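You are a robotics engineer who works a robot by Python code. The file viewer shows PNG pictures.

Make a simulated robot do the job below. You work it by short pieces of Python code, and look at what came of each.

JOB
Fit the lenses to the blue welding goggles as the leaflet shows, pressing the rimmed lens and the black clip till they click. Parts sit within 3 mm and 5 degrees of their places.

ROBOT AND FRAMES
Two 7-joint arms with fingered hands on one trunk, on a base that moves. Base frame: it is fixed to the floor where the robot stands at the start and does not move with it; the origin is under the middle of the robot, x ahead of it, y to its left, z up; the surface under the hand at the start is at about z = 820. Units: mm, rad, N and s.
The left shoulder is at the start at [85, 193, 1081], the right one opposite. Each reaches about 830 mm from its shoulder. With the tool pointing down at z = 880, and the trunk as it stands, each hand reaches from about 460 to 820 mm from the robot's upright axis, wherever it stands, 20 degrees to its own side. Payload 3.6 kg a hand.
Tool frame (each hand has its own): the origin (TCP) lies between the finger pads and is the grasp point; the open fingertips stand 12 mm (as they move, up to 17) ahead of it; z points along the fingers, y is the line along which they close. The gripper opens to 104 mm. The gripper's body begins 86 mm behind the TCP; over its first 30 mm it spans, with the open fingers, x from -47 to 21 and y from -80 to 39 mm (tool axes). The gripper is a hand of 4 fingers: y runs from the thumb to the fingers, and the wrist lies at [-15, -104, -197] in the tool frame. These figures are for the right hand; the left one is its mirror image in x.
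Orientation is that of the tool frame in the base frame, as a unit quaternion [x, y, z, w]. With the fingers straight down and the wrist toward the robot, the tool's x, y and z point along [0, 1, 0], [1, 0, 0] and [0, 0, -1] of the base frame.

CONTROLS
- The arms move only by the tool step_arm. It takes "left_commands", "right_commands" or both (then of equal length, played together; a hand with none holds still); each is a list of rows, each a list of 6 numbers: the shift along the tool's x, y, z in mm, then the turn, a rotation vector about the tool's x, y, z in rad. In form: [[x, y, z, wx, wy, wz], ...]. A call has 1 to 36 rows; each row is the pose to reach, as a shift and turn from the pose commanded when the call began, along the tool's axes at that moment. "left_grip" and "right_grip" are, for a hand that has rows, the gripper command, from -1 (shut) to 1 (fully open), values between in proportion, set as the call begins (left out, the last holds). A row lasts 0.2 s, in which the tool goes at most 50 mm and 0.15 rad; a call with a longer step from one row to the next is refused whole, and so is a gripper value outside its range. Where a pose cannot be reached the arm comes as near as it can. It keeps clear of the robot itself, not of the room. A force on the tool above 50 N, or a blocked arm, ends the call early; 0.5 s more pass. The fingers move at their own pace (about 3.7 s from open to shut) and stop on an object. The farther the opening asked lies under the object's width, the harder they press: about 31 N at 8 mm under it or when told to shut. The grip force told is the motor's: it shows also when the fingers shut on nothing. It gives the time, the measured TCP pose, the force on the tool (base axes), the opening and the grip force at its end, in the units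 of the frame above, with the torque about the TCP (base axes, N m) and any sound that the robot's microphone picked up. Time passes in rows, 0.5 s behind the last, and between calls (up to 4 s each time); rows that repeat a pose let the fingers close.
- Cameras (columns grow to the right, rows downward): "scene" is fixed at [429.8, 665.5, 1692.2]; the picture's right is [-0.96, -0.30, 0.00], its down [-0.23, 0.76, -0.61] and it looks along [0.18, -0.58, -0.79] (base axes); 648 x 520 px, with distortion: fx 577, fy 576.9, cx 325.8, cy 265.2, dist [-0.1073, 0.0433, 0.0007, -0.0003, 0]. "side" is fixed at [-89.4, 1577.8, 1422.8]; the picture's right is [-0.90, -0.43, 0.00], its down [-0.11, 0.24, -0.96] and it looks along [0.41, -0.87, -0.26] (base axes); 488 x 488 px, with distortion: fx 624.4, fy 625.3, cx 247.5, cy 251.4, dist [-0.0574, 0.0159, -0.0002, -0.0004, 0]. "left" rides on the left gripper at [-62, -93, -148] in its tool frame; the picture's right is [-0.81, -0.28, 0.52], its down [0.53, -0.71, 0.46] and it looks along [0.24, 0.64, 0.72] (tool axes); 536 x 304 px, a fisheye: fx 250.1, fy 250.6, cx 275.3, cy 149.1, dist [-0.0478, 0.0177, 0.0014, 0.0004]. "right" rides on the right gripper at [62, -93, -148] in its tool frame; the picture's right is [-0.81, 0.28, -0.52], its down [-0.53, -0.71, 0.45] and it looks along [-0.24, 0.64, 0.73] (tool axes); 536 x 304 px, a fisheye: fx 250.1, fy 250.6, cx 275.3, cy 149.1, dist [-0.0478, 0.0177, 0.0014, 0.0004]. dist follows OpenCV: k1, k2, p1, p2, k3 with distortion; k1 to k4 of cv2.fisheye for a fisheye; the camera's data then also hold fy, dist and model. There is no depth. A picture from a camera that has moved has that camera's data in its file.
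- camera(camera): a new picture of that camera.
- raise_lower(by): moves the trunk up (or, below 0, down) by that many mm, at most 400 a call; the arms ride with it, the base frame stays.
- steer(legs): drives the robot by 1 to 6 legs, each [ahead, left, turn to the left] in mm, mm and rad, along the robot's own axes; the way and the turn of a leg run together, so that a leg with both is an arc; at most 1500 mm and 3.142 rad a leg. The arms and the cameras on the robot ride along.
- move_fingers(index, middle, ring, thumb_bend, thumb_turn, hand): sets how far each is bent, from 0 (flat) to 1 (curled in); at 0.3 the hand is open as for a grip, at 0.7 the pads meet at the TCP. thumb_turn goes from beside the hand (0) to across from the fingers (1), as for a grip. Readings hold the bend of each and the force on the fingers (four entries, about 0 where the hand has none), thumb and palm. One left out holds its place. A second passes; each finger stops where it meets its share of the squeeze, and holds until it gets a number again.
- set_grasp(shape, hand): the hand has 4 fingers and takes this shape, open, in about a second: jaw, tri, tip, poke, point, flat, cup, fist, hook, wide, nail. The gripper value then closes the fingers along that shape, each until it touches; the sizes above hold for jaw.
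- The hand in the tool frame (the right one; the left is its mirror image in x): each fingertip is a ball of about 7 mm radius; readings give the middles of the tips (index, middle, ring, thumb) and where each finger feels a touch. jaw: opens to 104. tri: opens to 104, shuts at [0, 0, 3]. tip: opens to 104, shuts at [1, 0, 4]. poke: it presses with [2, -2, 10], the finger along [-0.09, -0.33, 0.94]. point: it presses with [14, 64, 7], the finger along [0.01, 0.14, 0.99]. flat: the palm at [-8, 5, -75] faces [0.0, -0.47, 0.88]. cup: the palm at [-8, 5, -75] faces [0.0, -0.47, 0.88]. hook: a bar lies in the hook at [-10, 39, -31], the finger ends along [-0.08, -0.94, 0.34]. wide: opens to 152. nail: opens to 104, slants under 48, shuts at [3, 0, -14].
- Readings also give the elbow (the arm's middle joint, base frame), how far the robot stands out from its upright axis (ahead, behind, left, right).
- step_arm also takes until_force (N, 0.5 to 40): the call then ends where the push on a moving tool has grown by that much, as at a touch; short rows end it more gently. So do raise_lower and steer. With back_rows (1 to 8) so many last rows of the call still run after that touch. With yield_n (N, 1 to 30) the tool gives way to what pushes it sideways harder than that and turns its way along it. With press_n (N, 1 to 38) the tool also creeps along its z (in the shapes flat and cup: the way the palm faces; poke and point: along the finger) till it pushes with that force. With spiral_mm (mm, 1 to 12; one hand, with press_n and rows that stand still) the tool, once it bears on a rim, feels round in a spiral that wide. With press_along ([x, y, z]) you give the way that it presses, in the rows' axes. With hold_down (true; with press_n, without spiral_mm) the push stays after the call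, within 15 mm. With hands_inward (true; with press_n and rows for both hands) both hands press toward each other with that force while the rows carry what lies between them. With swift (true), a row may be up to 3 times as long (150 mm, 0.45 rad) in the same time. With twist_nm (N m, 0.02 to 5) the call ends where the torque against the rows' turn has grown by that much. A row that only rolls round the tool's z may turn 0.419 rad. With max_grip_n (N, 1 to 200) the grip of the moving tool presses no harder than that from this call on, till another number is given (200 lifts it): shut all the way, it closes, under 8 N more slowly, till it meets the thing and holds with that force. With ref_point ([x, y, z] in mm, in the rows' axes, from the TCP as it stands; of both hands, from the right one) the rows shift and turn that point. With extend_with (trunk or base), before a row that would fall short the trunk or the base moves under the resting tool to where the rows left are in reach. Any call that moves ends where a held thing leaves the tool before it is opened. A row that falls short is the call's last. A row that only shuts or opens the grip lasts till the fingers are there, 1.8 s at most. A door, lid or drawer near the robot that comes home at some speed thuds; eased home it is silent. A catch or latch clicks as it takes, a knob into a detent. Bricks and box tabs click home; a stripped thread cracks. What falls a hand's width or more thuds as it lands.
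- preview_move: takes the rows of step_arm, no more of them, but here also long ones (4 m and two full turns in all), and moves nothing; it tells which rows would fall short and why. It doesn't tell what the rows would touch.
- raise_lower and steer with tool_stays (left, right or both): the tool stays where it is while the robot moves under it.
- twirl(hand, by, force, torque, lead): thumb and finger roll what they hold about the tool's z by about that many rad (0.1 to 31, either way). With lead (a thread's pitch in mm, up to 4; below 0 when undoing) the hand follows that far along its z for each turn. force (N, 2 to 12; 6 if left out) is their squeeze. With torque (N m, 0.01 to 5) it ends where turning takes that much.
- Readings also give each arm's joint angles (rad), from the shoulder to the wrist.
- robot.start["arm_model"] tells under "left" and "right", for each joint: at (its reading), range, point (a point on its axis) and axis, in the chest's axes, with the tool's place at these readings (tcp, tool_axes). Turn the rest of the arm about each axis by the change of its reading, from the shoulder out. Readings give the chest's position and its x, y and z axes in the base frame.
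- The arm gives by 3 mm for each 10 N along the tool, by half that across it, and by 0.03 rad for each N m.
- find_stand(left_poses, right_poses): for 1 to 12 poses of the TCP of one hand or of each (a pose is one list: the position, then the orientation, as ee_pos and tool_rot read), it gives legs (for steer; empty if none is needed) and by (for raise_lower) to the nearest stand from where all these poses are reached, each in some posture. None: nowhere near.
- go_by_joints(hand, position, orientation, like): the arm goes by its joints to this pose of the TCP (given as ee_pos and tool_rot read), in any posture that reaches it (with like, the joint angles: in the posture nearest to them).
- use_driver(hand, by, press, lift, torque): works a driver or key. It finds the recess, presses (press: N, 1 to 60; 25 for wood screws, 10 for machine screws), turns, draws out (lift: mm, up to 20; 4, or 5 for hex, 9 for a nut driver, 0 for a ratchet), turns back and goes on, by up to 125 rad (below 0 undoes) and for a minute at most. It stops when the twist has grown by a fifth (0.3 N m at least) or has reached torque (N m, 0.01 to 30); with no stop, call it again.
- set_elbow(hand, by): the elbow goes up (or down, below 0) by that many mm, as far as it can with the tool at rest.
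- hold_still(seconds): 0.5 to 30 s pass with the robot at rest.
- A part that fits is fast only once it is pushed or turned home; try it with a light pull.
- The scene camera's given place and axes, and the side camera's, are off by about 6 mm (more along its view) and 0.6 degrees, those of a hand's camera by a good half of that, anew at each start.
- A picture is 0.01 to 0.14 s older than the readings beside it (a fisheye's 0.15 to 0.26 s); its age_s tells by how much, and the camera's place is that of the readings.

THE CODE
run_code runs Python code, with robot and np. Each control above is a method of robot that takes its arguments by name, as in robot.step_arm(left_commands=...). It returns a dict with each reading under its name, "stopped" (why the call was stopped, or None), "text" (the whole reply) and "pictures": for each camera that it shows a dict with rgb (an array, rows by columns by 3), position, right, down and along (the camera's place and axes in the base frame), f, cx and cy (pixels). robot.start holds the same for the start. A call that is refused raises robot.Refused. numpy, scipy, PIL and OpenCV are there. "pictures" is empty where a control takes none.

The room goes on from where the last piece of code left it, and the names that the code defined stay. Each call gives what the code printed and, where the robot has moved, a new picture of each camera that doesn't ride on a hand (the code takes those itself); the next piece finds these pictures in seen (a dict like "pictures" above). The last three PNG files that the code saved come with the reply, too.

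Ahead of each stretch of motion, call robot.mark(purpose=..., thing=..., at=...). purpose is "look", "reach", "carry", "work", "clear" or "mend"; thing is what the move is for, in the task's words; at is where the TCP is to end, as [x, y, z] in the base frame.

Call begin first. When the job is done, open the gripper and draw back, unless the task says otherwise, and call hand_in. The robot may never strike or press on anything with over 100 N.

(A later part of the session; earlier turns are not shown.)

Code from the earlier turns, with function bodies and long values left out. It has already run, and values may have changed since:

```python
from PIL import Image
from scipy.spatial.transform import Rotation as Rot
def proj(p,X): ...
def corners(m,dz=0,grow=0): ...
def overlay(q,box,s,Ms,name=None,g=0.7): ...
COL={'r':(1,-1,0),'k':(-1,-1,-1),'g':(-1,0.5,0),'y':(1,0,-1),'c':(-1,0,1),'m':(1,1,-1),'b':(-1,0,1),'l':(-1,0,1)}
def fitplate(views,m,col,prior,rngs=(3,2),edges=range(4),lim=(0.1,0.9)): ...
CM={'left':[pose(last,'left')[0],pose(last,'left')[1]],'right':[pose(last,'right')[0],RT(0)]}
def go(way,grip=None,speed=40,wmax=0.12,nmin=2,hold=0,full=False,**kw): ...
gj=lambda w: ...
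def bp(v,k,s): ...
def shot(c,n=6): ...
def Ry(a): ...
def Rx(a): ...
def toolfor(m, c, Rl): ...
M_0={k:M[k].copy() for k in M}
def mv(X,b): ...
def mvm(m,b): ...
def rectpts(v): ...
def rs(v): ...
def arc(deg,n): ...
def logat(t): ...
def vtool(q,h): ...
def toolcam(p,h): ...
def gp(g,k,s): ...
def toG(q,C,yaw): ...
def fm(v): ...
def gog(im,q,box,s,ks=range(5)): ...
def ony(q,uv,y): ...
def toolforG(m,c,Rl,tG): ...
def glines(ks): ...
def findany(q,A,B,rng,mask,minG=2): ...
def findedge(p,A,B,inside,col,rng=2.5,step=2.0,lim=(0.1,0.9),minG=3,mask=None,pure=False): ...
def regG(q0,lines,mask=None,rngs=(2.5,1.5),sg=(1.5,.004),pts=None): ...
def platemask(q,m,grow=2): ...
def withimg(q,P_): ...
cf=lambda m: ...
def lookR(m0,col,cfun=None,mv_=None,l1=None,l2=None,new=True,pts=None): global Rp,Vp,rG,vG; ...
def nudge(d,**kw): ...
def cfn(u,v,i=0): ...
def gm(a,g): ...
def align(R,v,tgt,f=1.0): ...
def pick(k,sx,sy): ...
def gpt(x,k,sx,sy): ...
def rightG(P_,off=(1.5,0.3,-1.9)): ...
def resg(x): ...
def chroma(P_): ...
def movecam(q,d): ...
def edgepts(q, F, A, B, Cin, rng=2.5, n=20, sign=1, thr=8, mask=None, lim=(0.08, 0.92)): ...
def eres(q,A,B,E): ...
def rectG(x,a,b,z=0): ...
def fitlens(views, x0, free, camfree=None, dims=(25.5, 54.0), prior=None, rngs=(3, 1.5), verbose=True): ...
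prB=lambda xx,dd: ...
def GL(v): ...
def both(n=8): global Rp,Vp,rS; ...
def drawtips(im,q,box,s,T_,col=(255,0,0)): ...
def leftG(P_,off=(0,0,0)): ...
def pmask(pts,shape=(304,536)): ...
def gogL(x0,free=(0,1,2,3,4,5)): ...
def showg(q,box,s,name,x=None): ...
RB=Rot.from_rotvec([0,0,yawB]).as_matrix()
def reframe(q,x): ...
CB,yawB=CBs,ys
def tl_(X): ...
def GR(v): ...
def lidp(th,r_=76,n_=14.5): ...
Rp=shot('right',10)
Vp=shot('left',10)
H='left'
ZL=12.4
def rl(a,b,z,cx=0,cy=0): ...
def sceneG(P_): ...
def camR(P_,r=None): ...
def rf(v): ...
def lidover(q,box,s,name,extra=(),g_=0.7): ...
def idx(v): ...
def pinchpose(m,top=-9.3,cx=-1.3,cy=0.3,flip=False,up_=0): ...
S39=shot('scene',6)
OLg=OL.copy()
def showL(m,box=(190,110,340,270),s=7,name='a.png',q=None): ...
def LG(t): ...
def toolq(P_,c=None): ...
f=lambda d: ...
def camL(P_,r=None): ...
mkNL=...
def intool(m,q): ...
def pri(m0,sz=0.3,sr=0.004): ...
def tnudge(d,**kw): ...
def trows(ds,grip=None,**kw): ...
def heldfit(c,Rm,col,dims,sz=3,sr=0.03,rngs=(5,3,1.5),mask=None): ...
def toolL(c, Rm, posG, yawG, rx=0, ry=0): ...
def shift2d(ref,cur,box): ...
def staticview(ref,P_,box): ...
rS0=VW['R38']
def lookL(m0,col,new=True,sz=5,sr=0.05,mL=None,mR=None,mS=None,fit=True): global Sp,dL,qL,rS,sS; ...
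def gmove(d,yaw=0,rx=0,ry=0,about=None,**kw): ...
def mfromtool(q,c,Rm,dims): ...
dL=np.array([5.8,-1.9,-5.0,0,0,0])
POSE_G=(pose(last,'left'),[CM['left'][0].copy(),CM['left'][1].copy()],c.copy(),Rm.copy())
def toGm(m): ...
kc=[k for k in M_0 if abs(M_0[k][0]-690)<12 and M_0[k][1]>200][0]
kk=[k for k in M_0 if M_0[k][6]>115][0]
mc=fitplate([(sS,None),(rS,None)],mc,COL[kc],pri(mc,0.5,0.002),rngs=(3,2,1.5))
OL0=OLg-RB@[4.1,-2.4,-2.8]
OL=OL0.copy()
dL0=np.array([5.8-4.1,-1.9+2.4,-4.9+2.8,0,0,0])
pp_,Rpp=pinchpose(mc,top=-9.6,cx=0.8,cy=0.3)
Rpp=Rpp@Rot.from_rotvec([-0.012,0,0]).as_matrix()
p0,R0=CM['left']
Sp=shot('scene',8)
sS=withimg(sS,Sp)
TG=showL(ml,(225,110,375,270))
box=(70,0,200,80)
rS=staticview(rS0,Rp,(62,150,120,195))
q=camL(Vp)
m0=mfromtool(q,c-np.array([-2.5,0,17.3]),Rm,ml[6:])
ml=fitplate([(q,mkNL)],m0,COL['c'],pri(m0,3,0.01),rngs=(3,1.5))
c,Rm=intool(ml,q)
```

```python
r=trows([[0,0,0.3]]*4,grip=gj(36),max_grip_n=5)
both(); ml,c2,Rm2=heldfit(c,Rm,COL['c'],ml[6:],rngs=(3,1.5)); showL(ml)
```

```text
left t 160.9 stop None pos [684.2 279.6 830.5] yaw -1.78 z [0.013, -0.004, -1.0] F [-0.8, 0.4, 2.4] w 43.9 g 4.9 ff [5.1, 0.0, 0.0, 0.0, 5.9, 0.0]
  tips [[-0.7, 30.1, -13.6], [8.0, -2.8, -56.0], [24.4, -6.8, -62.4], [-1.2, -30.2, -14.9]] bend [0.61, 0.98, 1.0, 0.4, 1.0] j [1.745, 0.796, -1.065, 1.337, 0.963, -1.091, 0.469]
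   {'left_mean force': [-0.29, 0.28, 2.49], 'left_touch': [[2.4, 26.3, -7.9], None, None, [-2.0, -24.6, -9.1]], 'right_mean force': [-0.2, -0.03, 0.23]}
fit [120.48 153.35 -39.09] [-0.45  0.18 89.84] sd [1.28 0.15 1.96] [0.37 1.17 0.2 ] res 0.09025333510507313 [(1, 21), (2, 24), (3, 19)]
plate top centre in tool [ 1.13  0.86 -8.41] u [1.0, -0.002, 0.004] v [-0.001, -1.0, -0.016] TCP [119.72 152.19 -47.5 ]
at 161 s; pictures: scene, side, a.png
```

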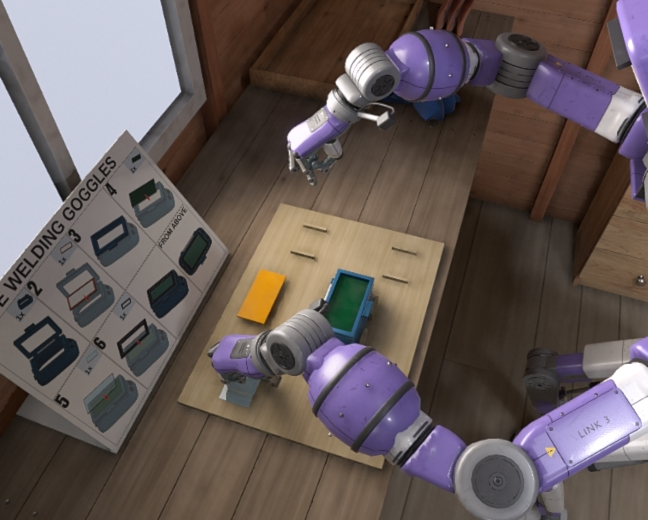

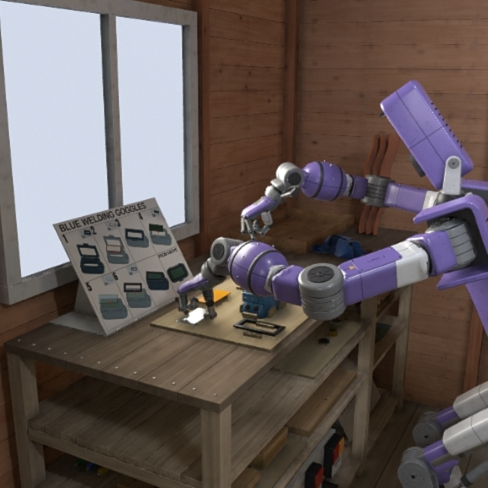

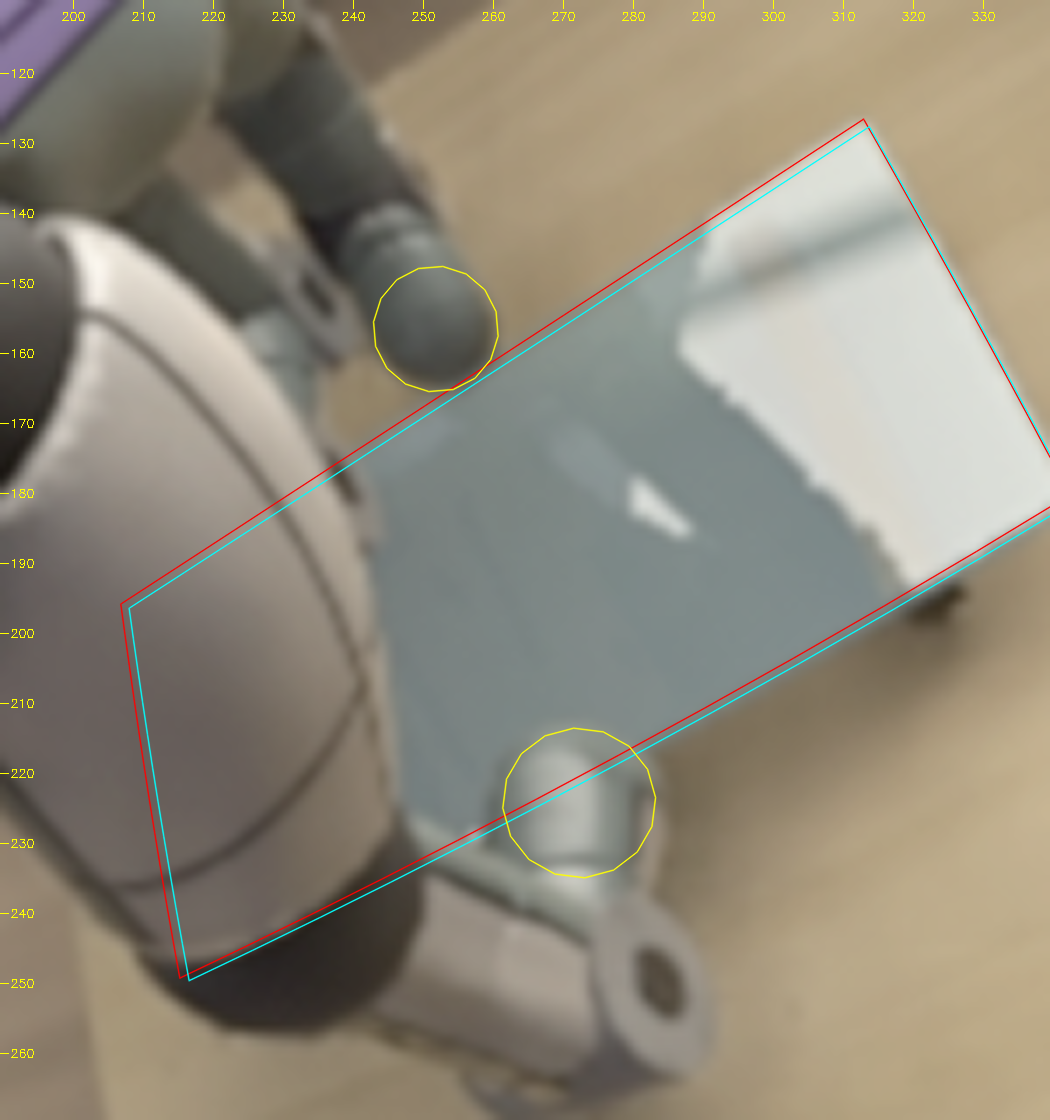

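```python
c,Rm=c2,Rm2
robot.mark(purpose='carry',thing='clear lens',at=[560.,130.5,885.])
r=trows([[0,0,-1.5],[0,0,-4],[0,0,-8],[0,0,-13],[0,0,-19],[0,0,-25],[0,0,-25]])
both(); ml,c2,Rm2=heldfit(c,Rm,COL['c'],ml[6:],sr=0.08,rngs=(5,3,1.5)); showL(ml,(190,100,360,270),6)
```

```text
left t 162.6 stop None pos [685.7 279.1 853.2] yaw -1.78 z [0.013, -0.004, -1.0] F [-0.4, -0.1, -0.1] w 43.9 g 5.2 ff [4.7, 0.0, 0.0, 0.0, 4.9, 0.1]
  tips [[-0.7, 30.1, -13.6], [8.0, -2.7, -57.0], [25.2, -5.0, -63.6], [-0.9, -29.1, -13.8]] bend [0.61, 1.0, 1.0, 0.4, 1.0] j [1.782, 0.796, -1.047, 1.344, 0.983, -1.141, 0.457]
   {'left_touch': [[3.0, 25.8, -7.7], None, None, [-1.0, -25.6, -7.4]]}
fit [121.88 152.75 -16.06] [ 0.97  0.78 89.94] sd [1.65 0.2  2.54] [0.38 1.5  0.19] res 0.089470144601545 [(1, 23), (2, 24), (3, 21)]
plate top centre in tool [ 0.99  0.76 -8.74] u [1.0, -0.003, -0.021] v [-0.003, -1.0, -0.026] TCP [121.23 151.73 -24.8 ]
at 163 s; pictures: scene, side, a.png
```

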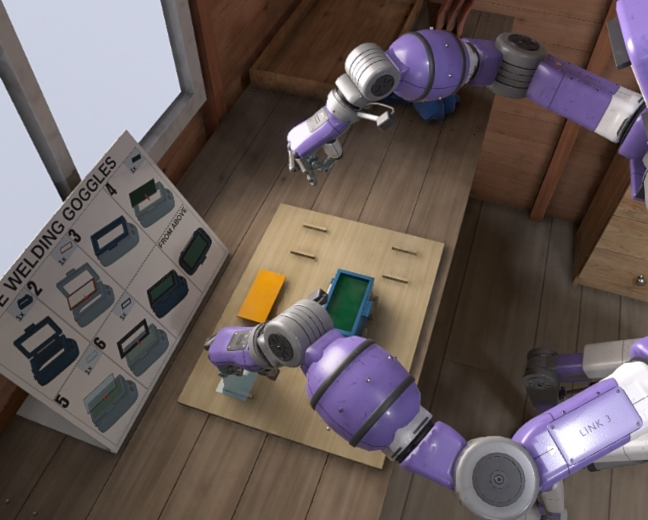

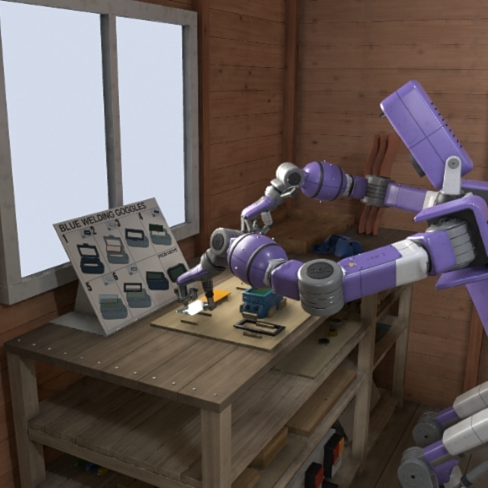

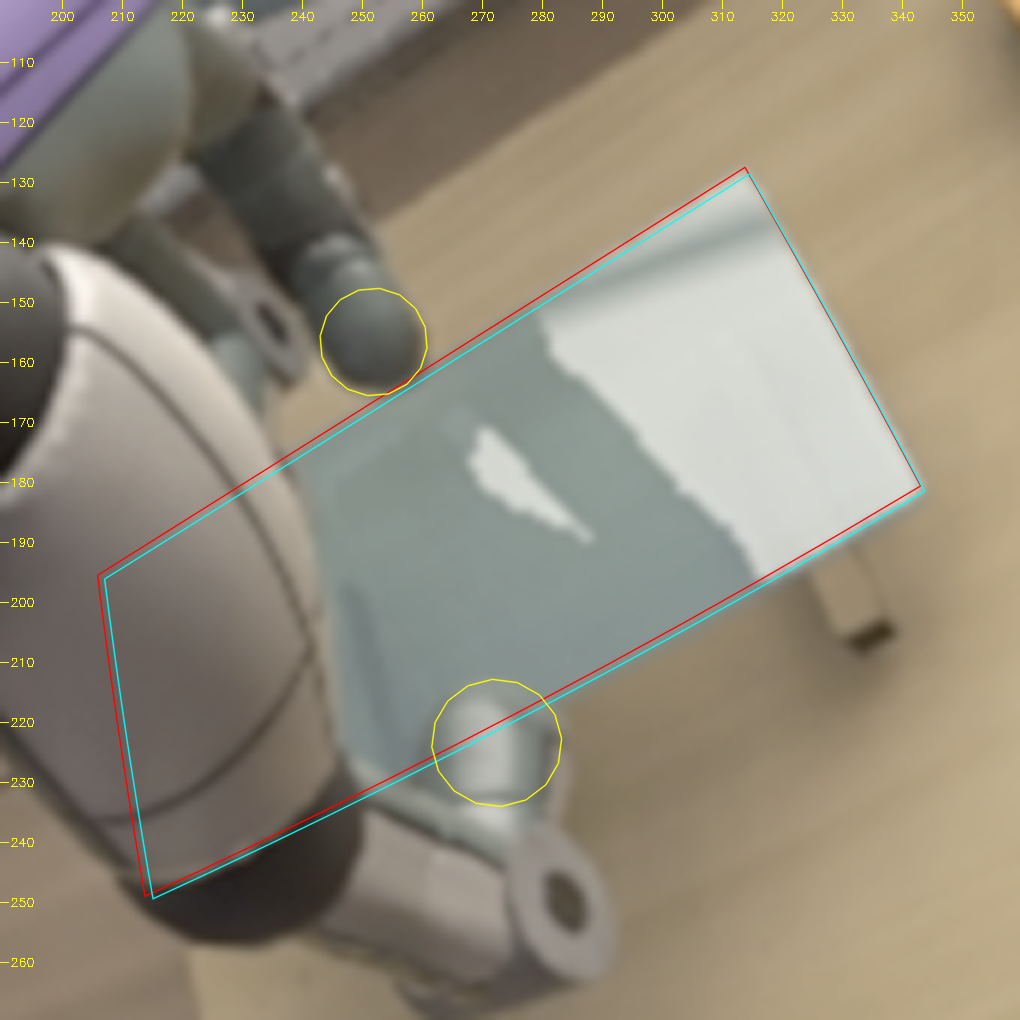

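```python
c,Rm=c2,Rm2
print(OL,OL0,dL,dL0,POSE_G)
c_=np.array([1.2,0.5,-8.3])
pf,Rf=toolL(c_,Rm,[0,0,16.2],90); print(pf,Rf.round(3))
p1,_=toolL(c_,Rm,[0,0,24],90)
print(CM[H])
```

```text
[560.43 130.69 878.  ] [560.43 130.69 878.  ] [ 5.8 -1.9 -5.   0.   0.   0. ] [ 1.7  0.5 -2.1  0.   0.   0. ] ((array([560.2, 130.6, 884.2]), array([[ 0.03,  1.  ,  0.05],
       [ 0.99, -0.03, -0.16],
       [-0.16,  0.05, -0.99]])), [array([560.59, 130.17, 882.94]), array([[ 0.03,  1.  ,  0.05],
       [ 0.99, -0.03, -0.16],
       [-0.16,  0.05, -0.99]])], array([-1.52,  0.45, -9.4 ]), array([[ 0.99,  0.  , -0.15],
       [ 0.01, -1.  ,  0.04],
       [-0.15, -0.04, -0.99]]))
[560.11 129.33 885.92] [[ 0.03  1.    0.03]
 [ 1.   -0.03 -0.02]
 [-0.02  0.03 -1.  ]]
[array([683.62, 279.03, 853.27]), array([[ 0.04,  1.  ,  0.01],
       [ 1.  , -0.04, -0.  ],
       [ 0.  ,  0.01, -1.  ]])]
at 163 s; pictures: none, as the robot has not moved
```

```python
R0=CM[H][1]
p1=pf+[0.3,1.0,8]
r=go([(np.array([678,272,888.]),R0),(np.array([640,228,906.]),Rf),(np.array([580,153,904.]),Rf),(p1,Rf)],speed=16,hold=2)
dL=dL0.copy()
both(); Sp=shot('scene',8); sS=withimg(sS,Sp)
ml,c2,Rm2=heldfit(c,Rm,COL['c'],ml[6:],sr=0.08,rngs=(3,1.5))
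showL(ml,(190,100,400,290),5)
```

```text
left t 166.5 stop None pos [562.6 129.6 895. ] yaw -1.85 z [0.025, -0.02, -0.999] F [1.1, -0.3, 0.0] w 43.9 g 4.9 ff [4.6, 0.0, 0.1, 0.0, 5.0, 0.0]
  tips [[-0.7, 30.1, -13.6], [8.0, -2.7, -57.0], [25.2, -5.0, -63.6], [-0.9, -29.1, -13.8]] bend [0.61, 1.0, 1.0, 0.4, 1.0] j [1.806, 0.784, -1.108, 2.014, 0.841, -1.524, 1.054]
   {'left_mean force': [-0.15, -0.35, -0.3], 'left_touch': [[3.5, 26.3, -7.5], None, None, [-0.9, -24.7, -7.1]], 'right_mean force': [-0.25, -0.12, 0.12]}
fit [ 2.07  0.04 26.09] [ 1.99 -1.17 90.78] sd [1.66 0.16 2.53] [0.45 1.6  0.22] res 0.10013745777873036 [(1, 23), (2, 18), (3, 21)]
plate top centre in tool [ 0.89  0.1  -9.11] u [0.998, -0.018, -0.054] v [-0.019, -1.0, -0.005] TCP [ 2.2  -1.03 17.  ]
at 167 s; pictures: scene, side, a.png
```

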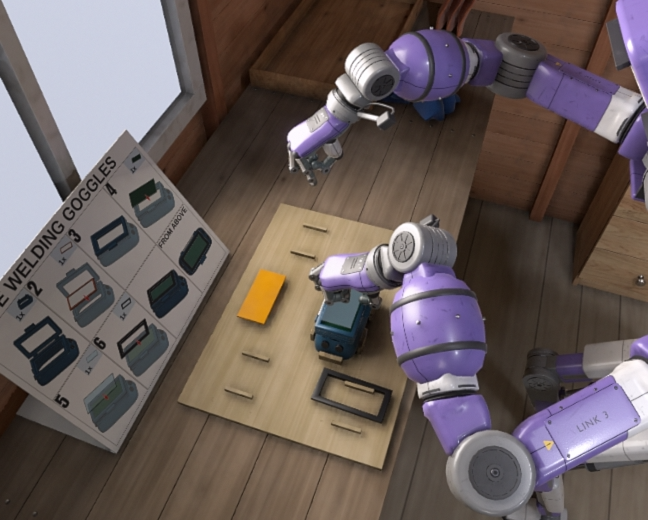

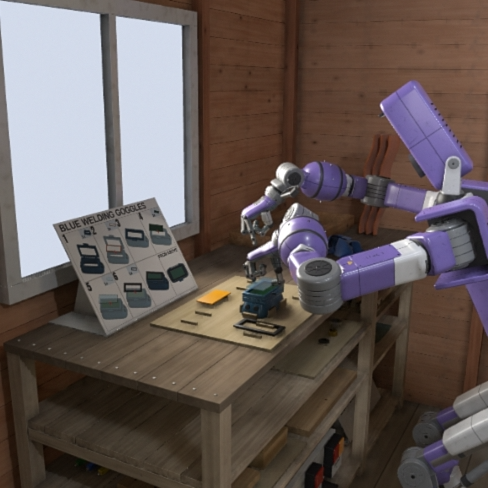

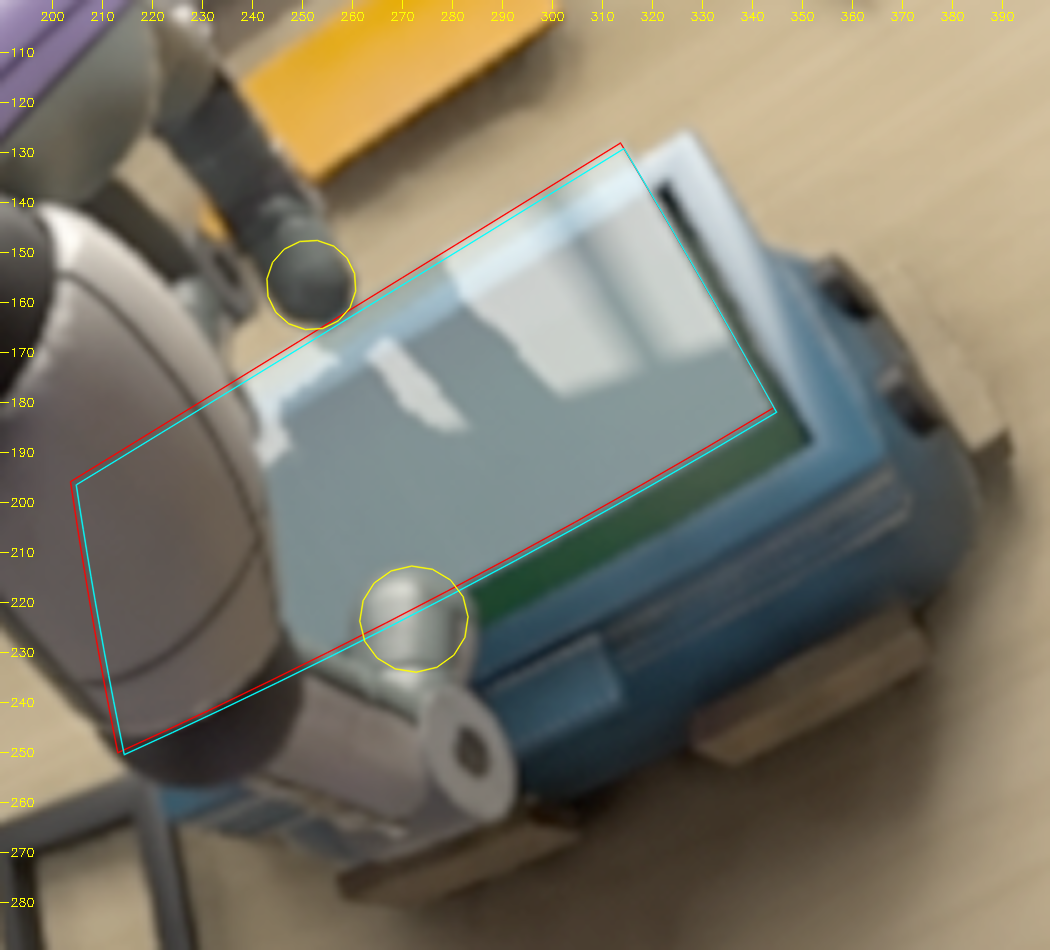

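```python
m0=ml.copy(); m0[:3]+=dL[:3]
mm=lookL(m0,COL['c'],new=False,sz=3,sr=0.04); c3,Rm3=intool(mm,qL)
```

```text
static shift [-0.31 -0.07]
regG [-0.05  0.38  0.08] [-0.   -0.02  0.03] 0.49456694153131747 55
regG [ 0.25  0.49 -0.03] [-0.01 -0.04 -0.02] 0.34749443965137694 54
fit [ 0.89  0.97 27.67] [-0.03  1.32 90.96] sd [0.07 0.05 0.13] [0.16 0.16 0.11] res 0.22752173042377147 [(1, 23), (2, 18), (3, 19), (0, 4), (1, 9), (2, 19), (0, 12), (1, 7)]
regG [ 0.06  0.14 -0.08] [-0.01 -0.   -0.03] 0.38842678836370514 58
fit [ 0.94  1.13 27.66] [ 0.21  1.27 91.02] sd [0.07 0.05 0.11] [0.14 0.15 0.11] res 0.17938963120590118 [(1, 23), (2, 17), (3, 20), (0, 4), (1, 8), (2, 20), (0, 12), (1, 7)]
dL [ 2.01  1.13 -2.21]
[[25.5, 55.6, 27.3], [-25.5, 54.7, 28.4], [-23.6, -53.3, 28.0], [27.4, -52.4, 26.9]]
plate top centre in tool [  0.64  -2.9  -12.94] u [0.999, -0.022, -0.024] v [-0.023, -0.999, -0.048] TCP [ 4.17  0.23 14.82]
at 167 s; pictures: a.png, b.png, c.png
```

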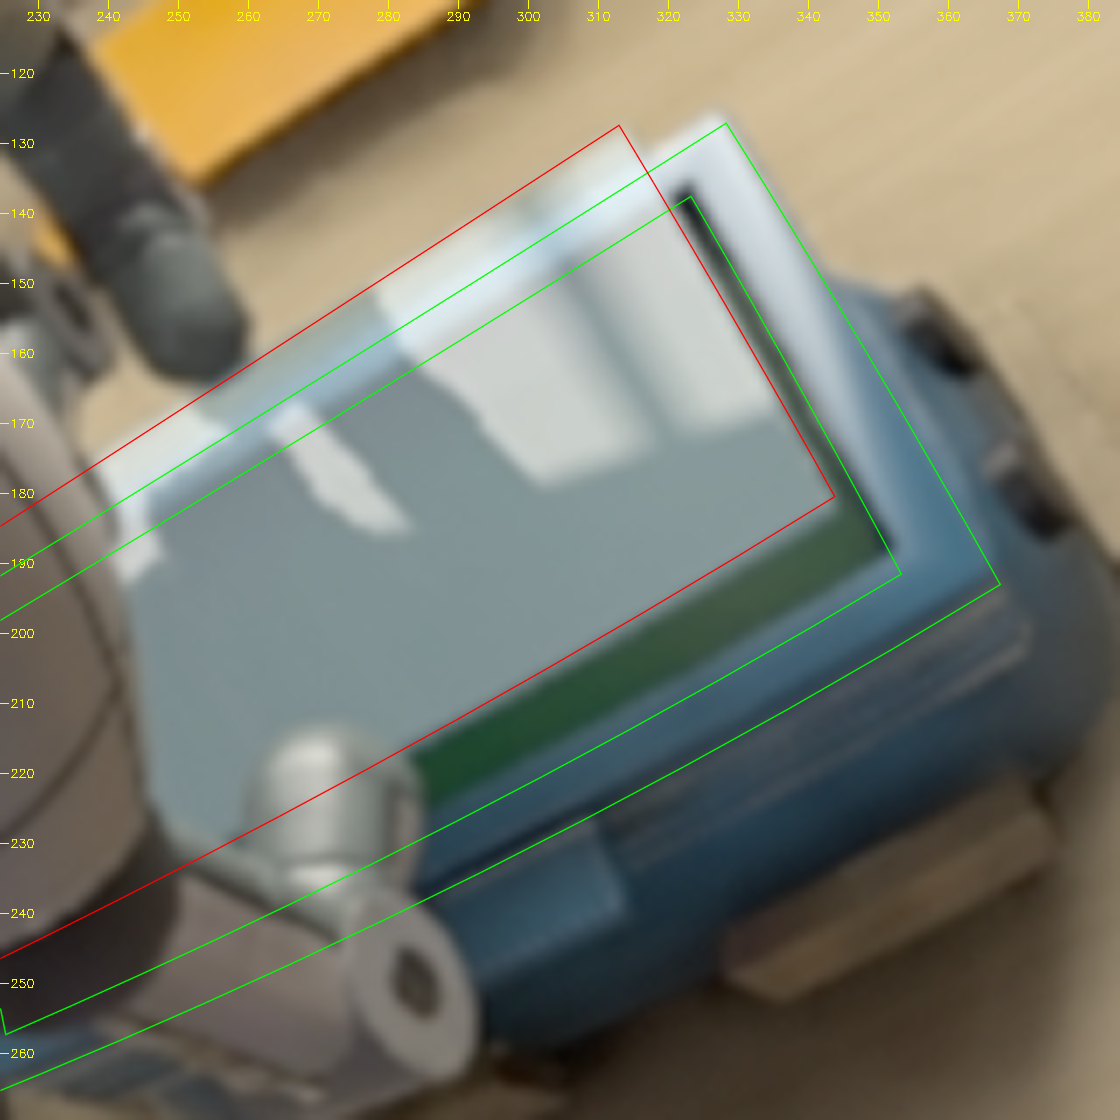

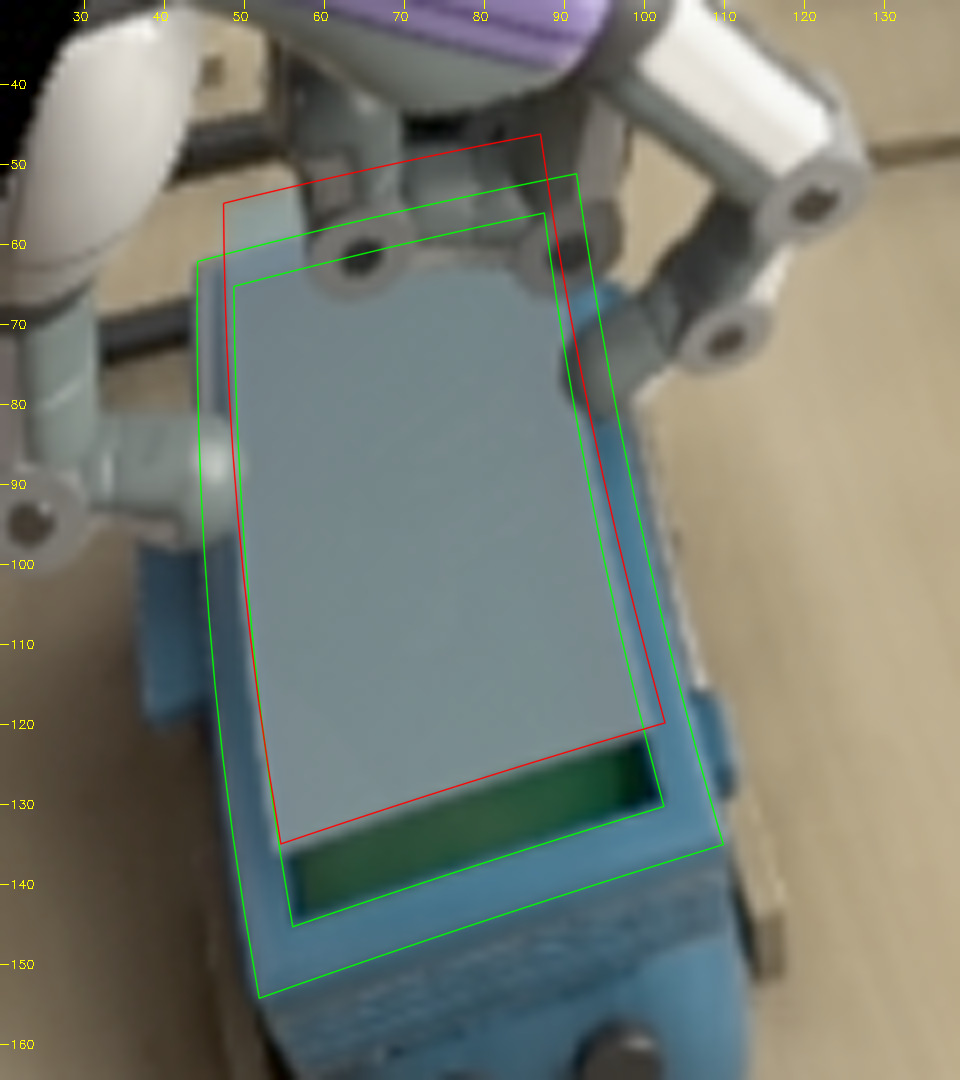

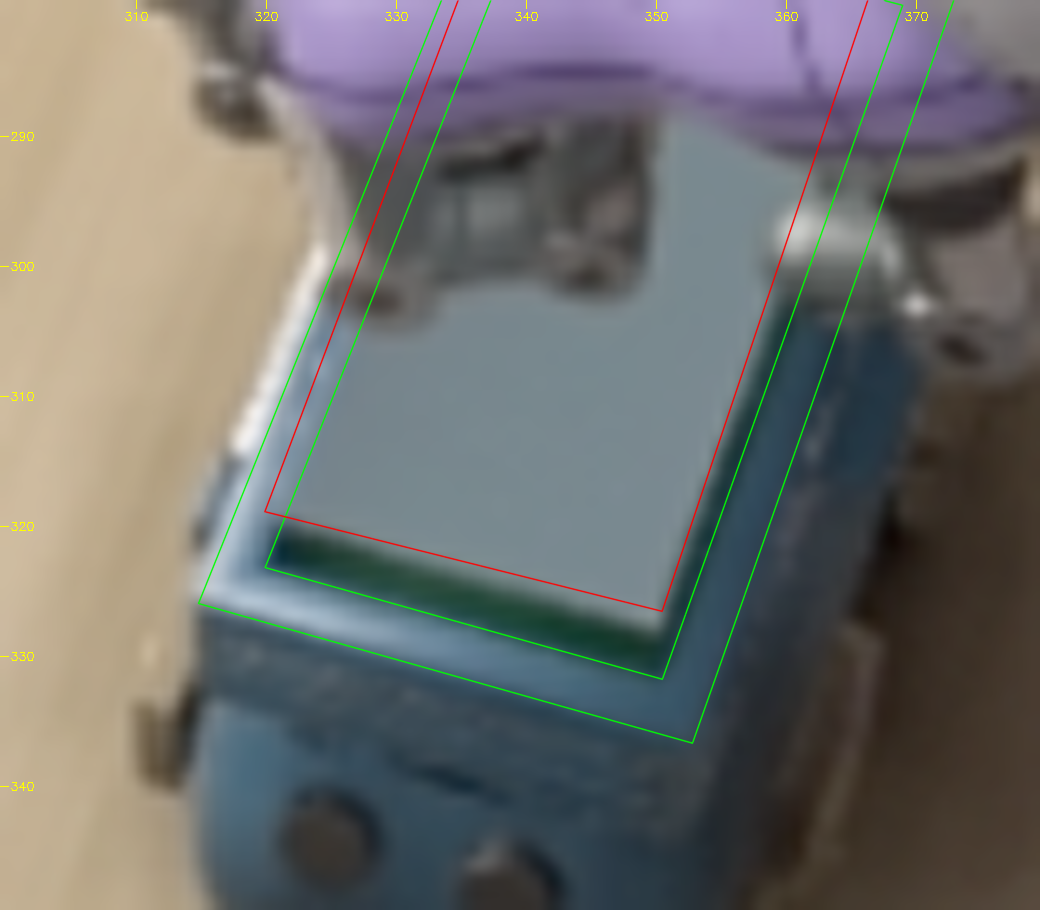

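```python
q0=camL(Vp)
from scipy.optimize import least_squares
P=np.array([[32.2,-62.1,ZL],[26,-54.5,ZL],[-26,-54.5,ZL]])
print([proj(qL,p) for p in P])
dL=np.array([-0.7,1.0,-1.0,0,0,0.])
mm=lookL(mm,COL['c'],new=False,sz=3,sr=0.04); c3,Rm3=intool(mm,qL)
```

```text
[array([[328.24, 127.1 ]]), array([[323.21, 137.55]]), array([[353.26, 191.52]])]
static shift [-0.31 -0.07]
regG [ 0.15  0.35 -0.06] [-0.01 -0.02  0.01] 0.46327074373235677 66
regG [ 0.16  0.47 -0.04] [-0.03 -0.05 -0.01] 0.40174558977555014 70
fit [ 0.21  1.51 26.83] [ 0.15  0.26 89.98] sd [0.06 0.05 0.1 ] [0.15 0.14 0.11] res 0.11074144536656552 [(1, 23), (2, 18), (3, 21), (0, 4), (1, 9), (2, 19), (0, 12), (1, 8)]
regG [ 0.06  0.08 -0.07] [-0.02 -0.01 -0.02] 0.32483878202814426 71
fit [ 0.2   1.65 26.86] [ 0.39  0.31 90.06] sd [0.06 0.05 0.1 ] [0.14 0.13 0.11] res 0.11047023126447489 [(1, 23), (2, 18), (3, 21), (0, 4), (1, 9), (2, 19), (0, 12), (1, 8)]
dL [-0.48  1.55 -1.11]
[[25.6, 55.7, 27.1], [-25.4, 55.6, 27.4], [-25.2, -52.4, 26.6], [25.8, -52.3, 26.4]]
plate top centre in tool [  0.7   -1.15 -10.98] u [1.0, -0.005, -0.026] v [-0.006, -1.0, -0.031] TCP [ 1.63  0.74 15.92]
at 167 s; pictures: a.png, b.png, c.png
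```

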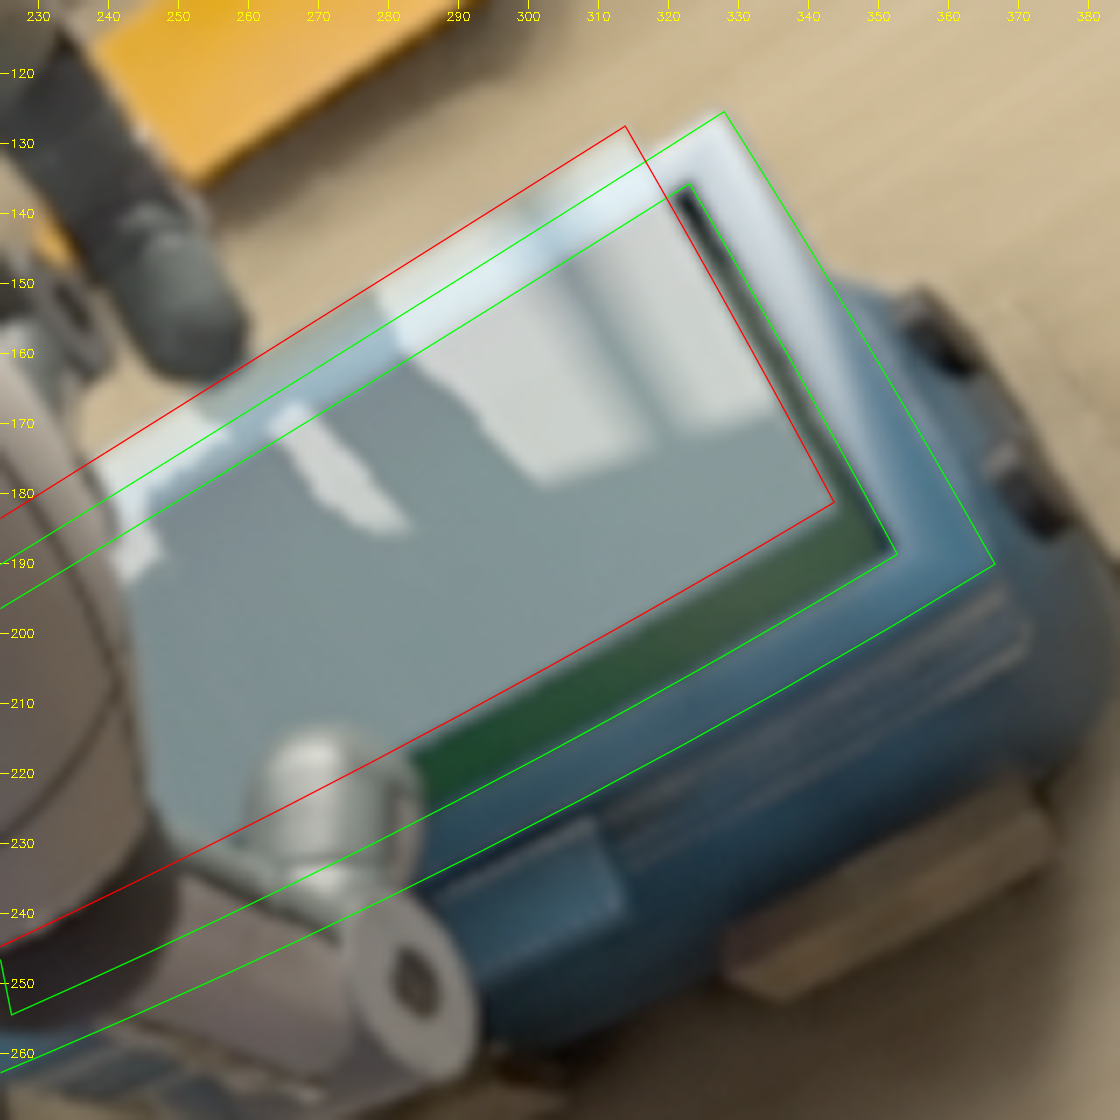

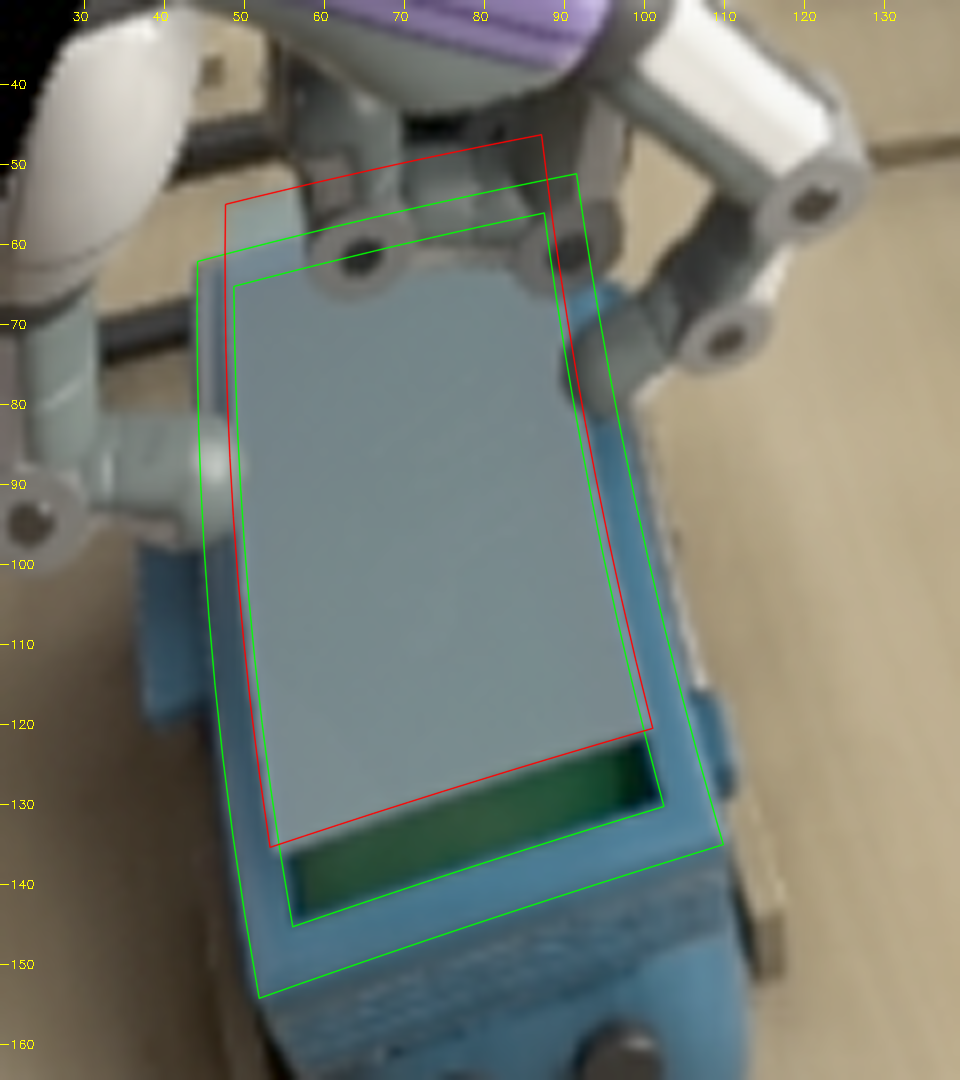

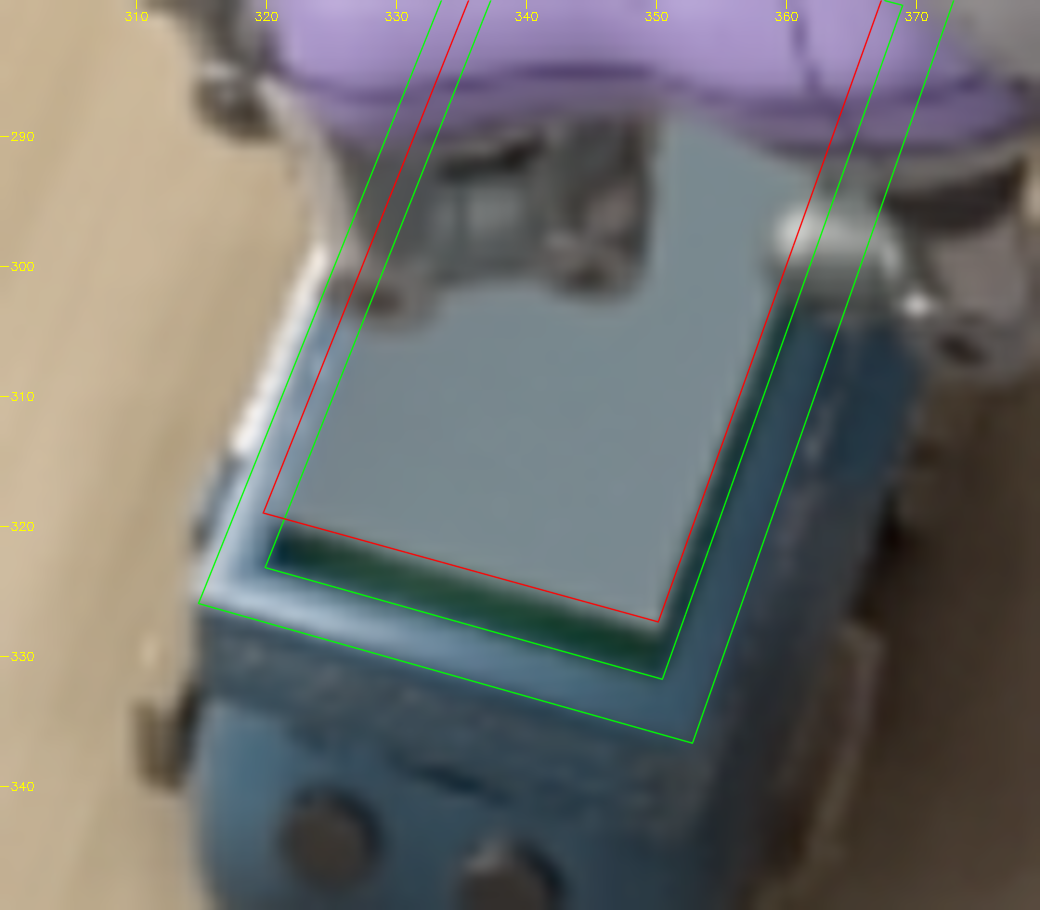

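```python
def stepL(d,col,yaw=0,rx=0,ry=0,**kw):
    global dL,mm,sS,Sp
    pos=qL['position']+np.array(d,float)
    gmove(d,yaw,rx,ry,**kw)
    both(); Sp=shot('scene',8); sS=withimg(sS,Sp)
    dL=np.r_[pos-camL(Vp)['position'],0,0,0]; m0=mm.copy(); m0[:3]+=d; m0[3:6]+=np.radians([rx,ry,yaw])
    mm=lookL(m0,col,new=False,sz=3,sr=0.04); intool(mm,qL)
stepL([-0.4,-1.7,-9],COL['c'])
```

```text
left t 168.2 stop None pos [560.6 129.3 885.9] yaw -1.85 z [0.025, -0.02, -0.999] F [-0.2, 0.1, -0.8] w 43.9 g 5.2 ff [4.6, 0.0, 0.1, 0.1, 5.0, 0.0]
  tips [[-0.7, 30.1, -13.6], [8.0, -2.7, -57.0], [25.2, -5.0, -63.6], [-0.9, -29.1, -13.8]] bend [0.61, 1.0, 1.0, 0.4, 1.0] j [1.789, 0.782, -1.117, 2.019, 0.822, -1.513, 1.063]
   {'left_mean force': [0.19, 0.21, -0.13], 'left_touch': [[2.7, 26.2, -7.9], None, None, [-1.2, -25.6, -7.5]], 'right_mean force': [0.1, -0.19, 0.3]}
static shift [-0.31 -0.12]
regG [ 0.05  0.   -0.25] [0.01 0.05 0.04] 0.2673428416495288 57
regG [ 0.12  0.23 -0.33] [-0.01  0.02  0.03] 0.20727961208703272 60
fit [-0.73 -0.61 19.67] [-0.13 -1.97 89.73] sd [0.11 0.22 0.2 ] [0.25 0.19 0.17] res 0.07651589969633797 [(1, 23), (3, 20), (0, 4), (1, 9), (2, 19)]
regG [ 0.11  0.09 -0.18] [0.   0.02 0.02] 0.2081399742975052 53
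fit [-0.73 -0.57 19.66] [-0.05 -1.91 89.76] sd [0.11 0.22 0.2 ] [0.24 0.19 0.17] res 0.07969087634739867 [(1, 23), (3, 19), (0, 4), (1, 9), (2, 19)]
dL [ 1.34  0.52 -1.52]
[[25.0, 53.3, 20.5], [-26.0, 53.5, 18.8], [-26.4, -54.5, 18.8], [24.5, -54.7, 20.5]]
plate top centre in tool [  0.09  -1.92 -13.39] u [1.0, -0.002, -0.019] v [-0.002, -1.0, 0.008] TCP [ 1.52 -0.94  6.32]
at 168 s; pictures: scene, side, a.png, b.png, c.png
```

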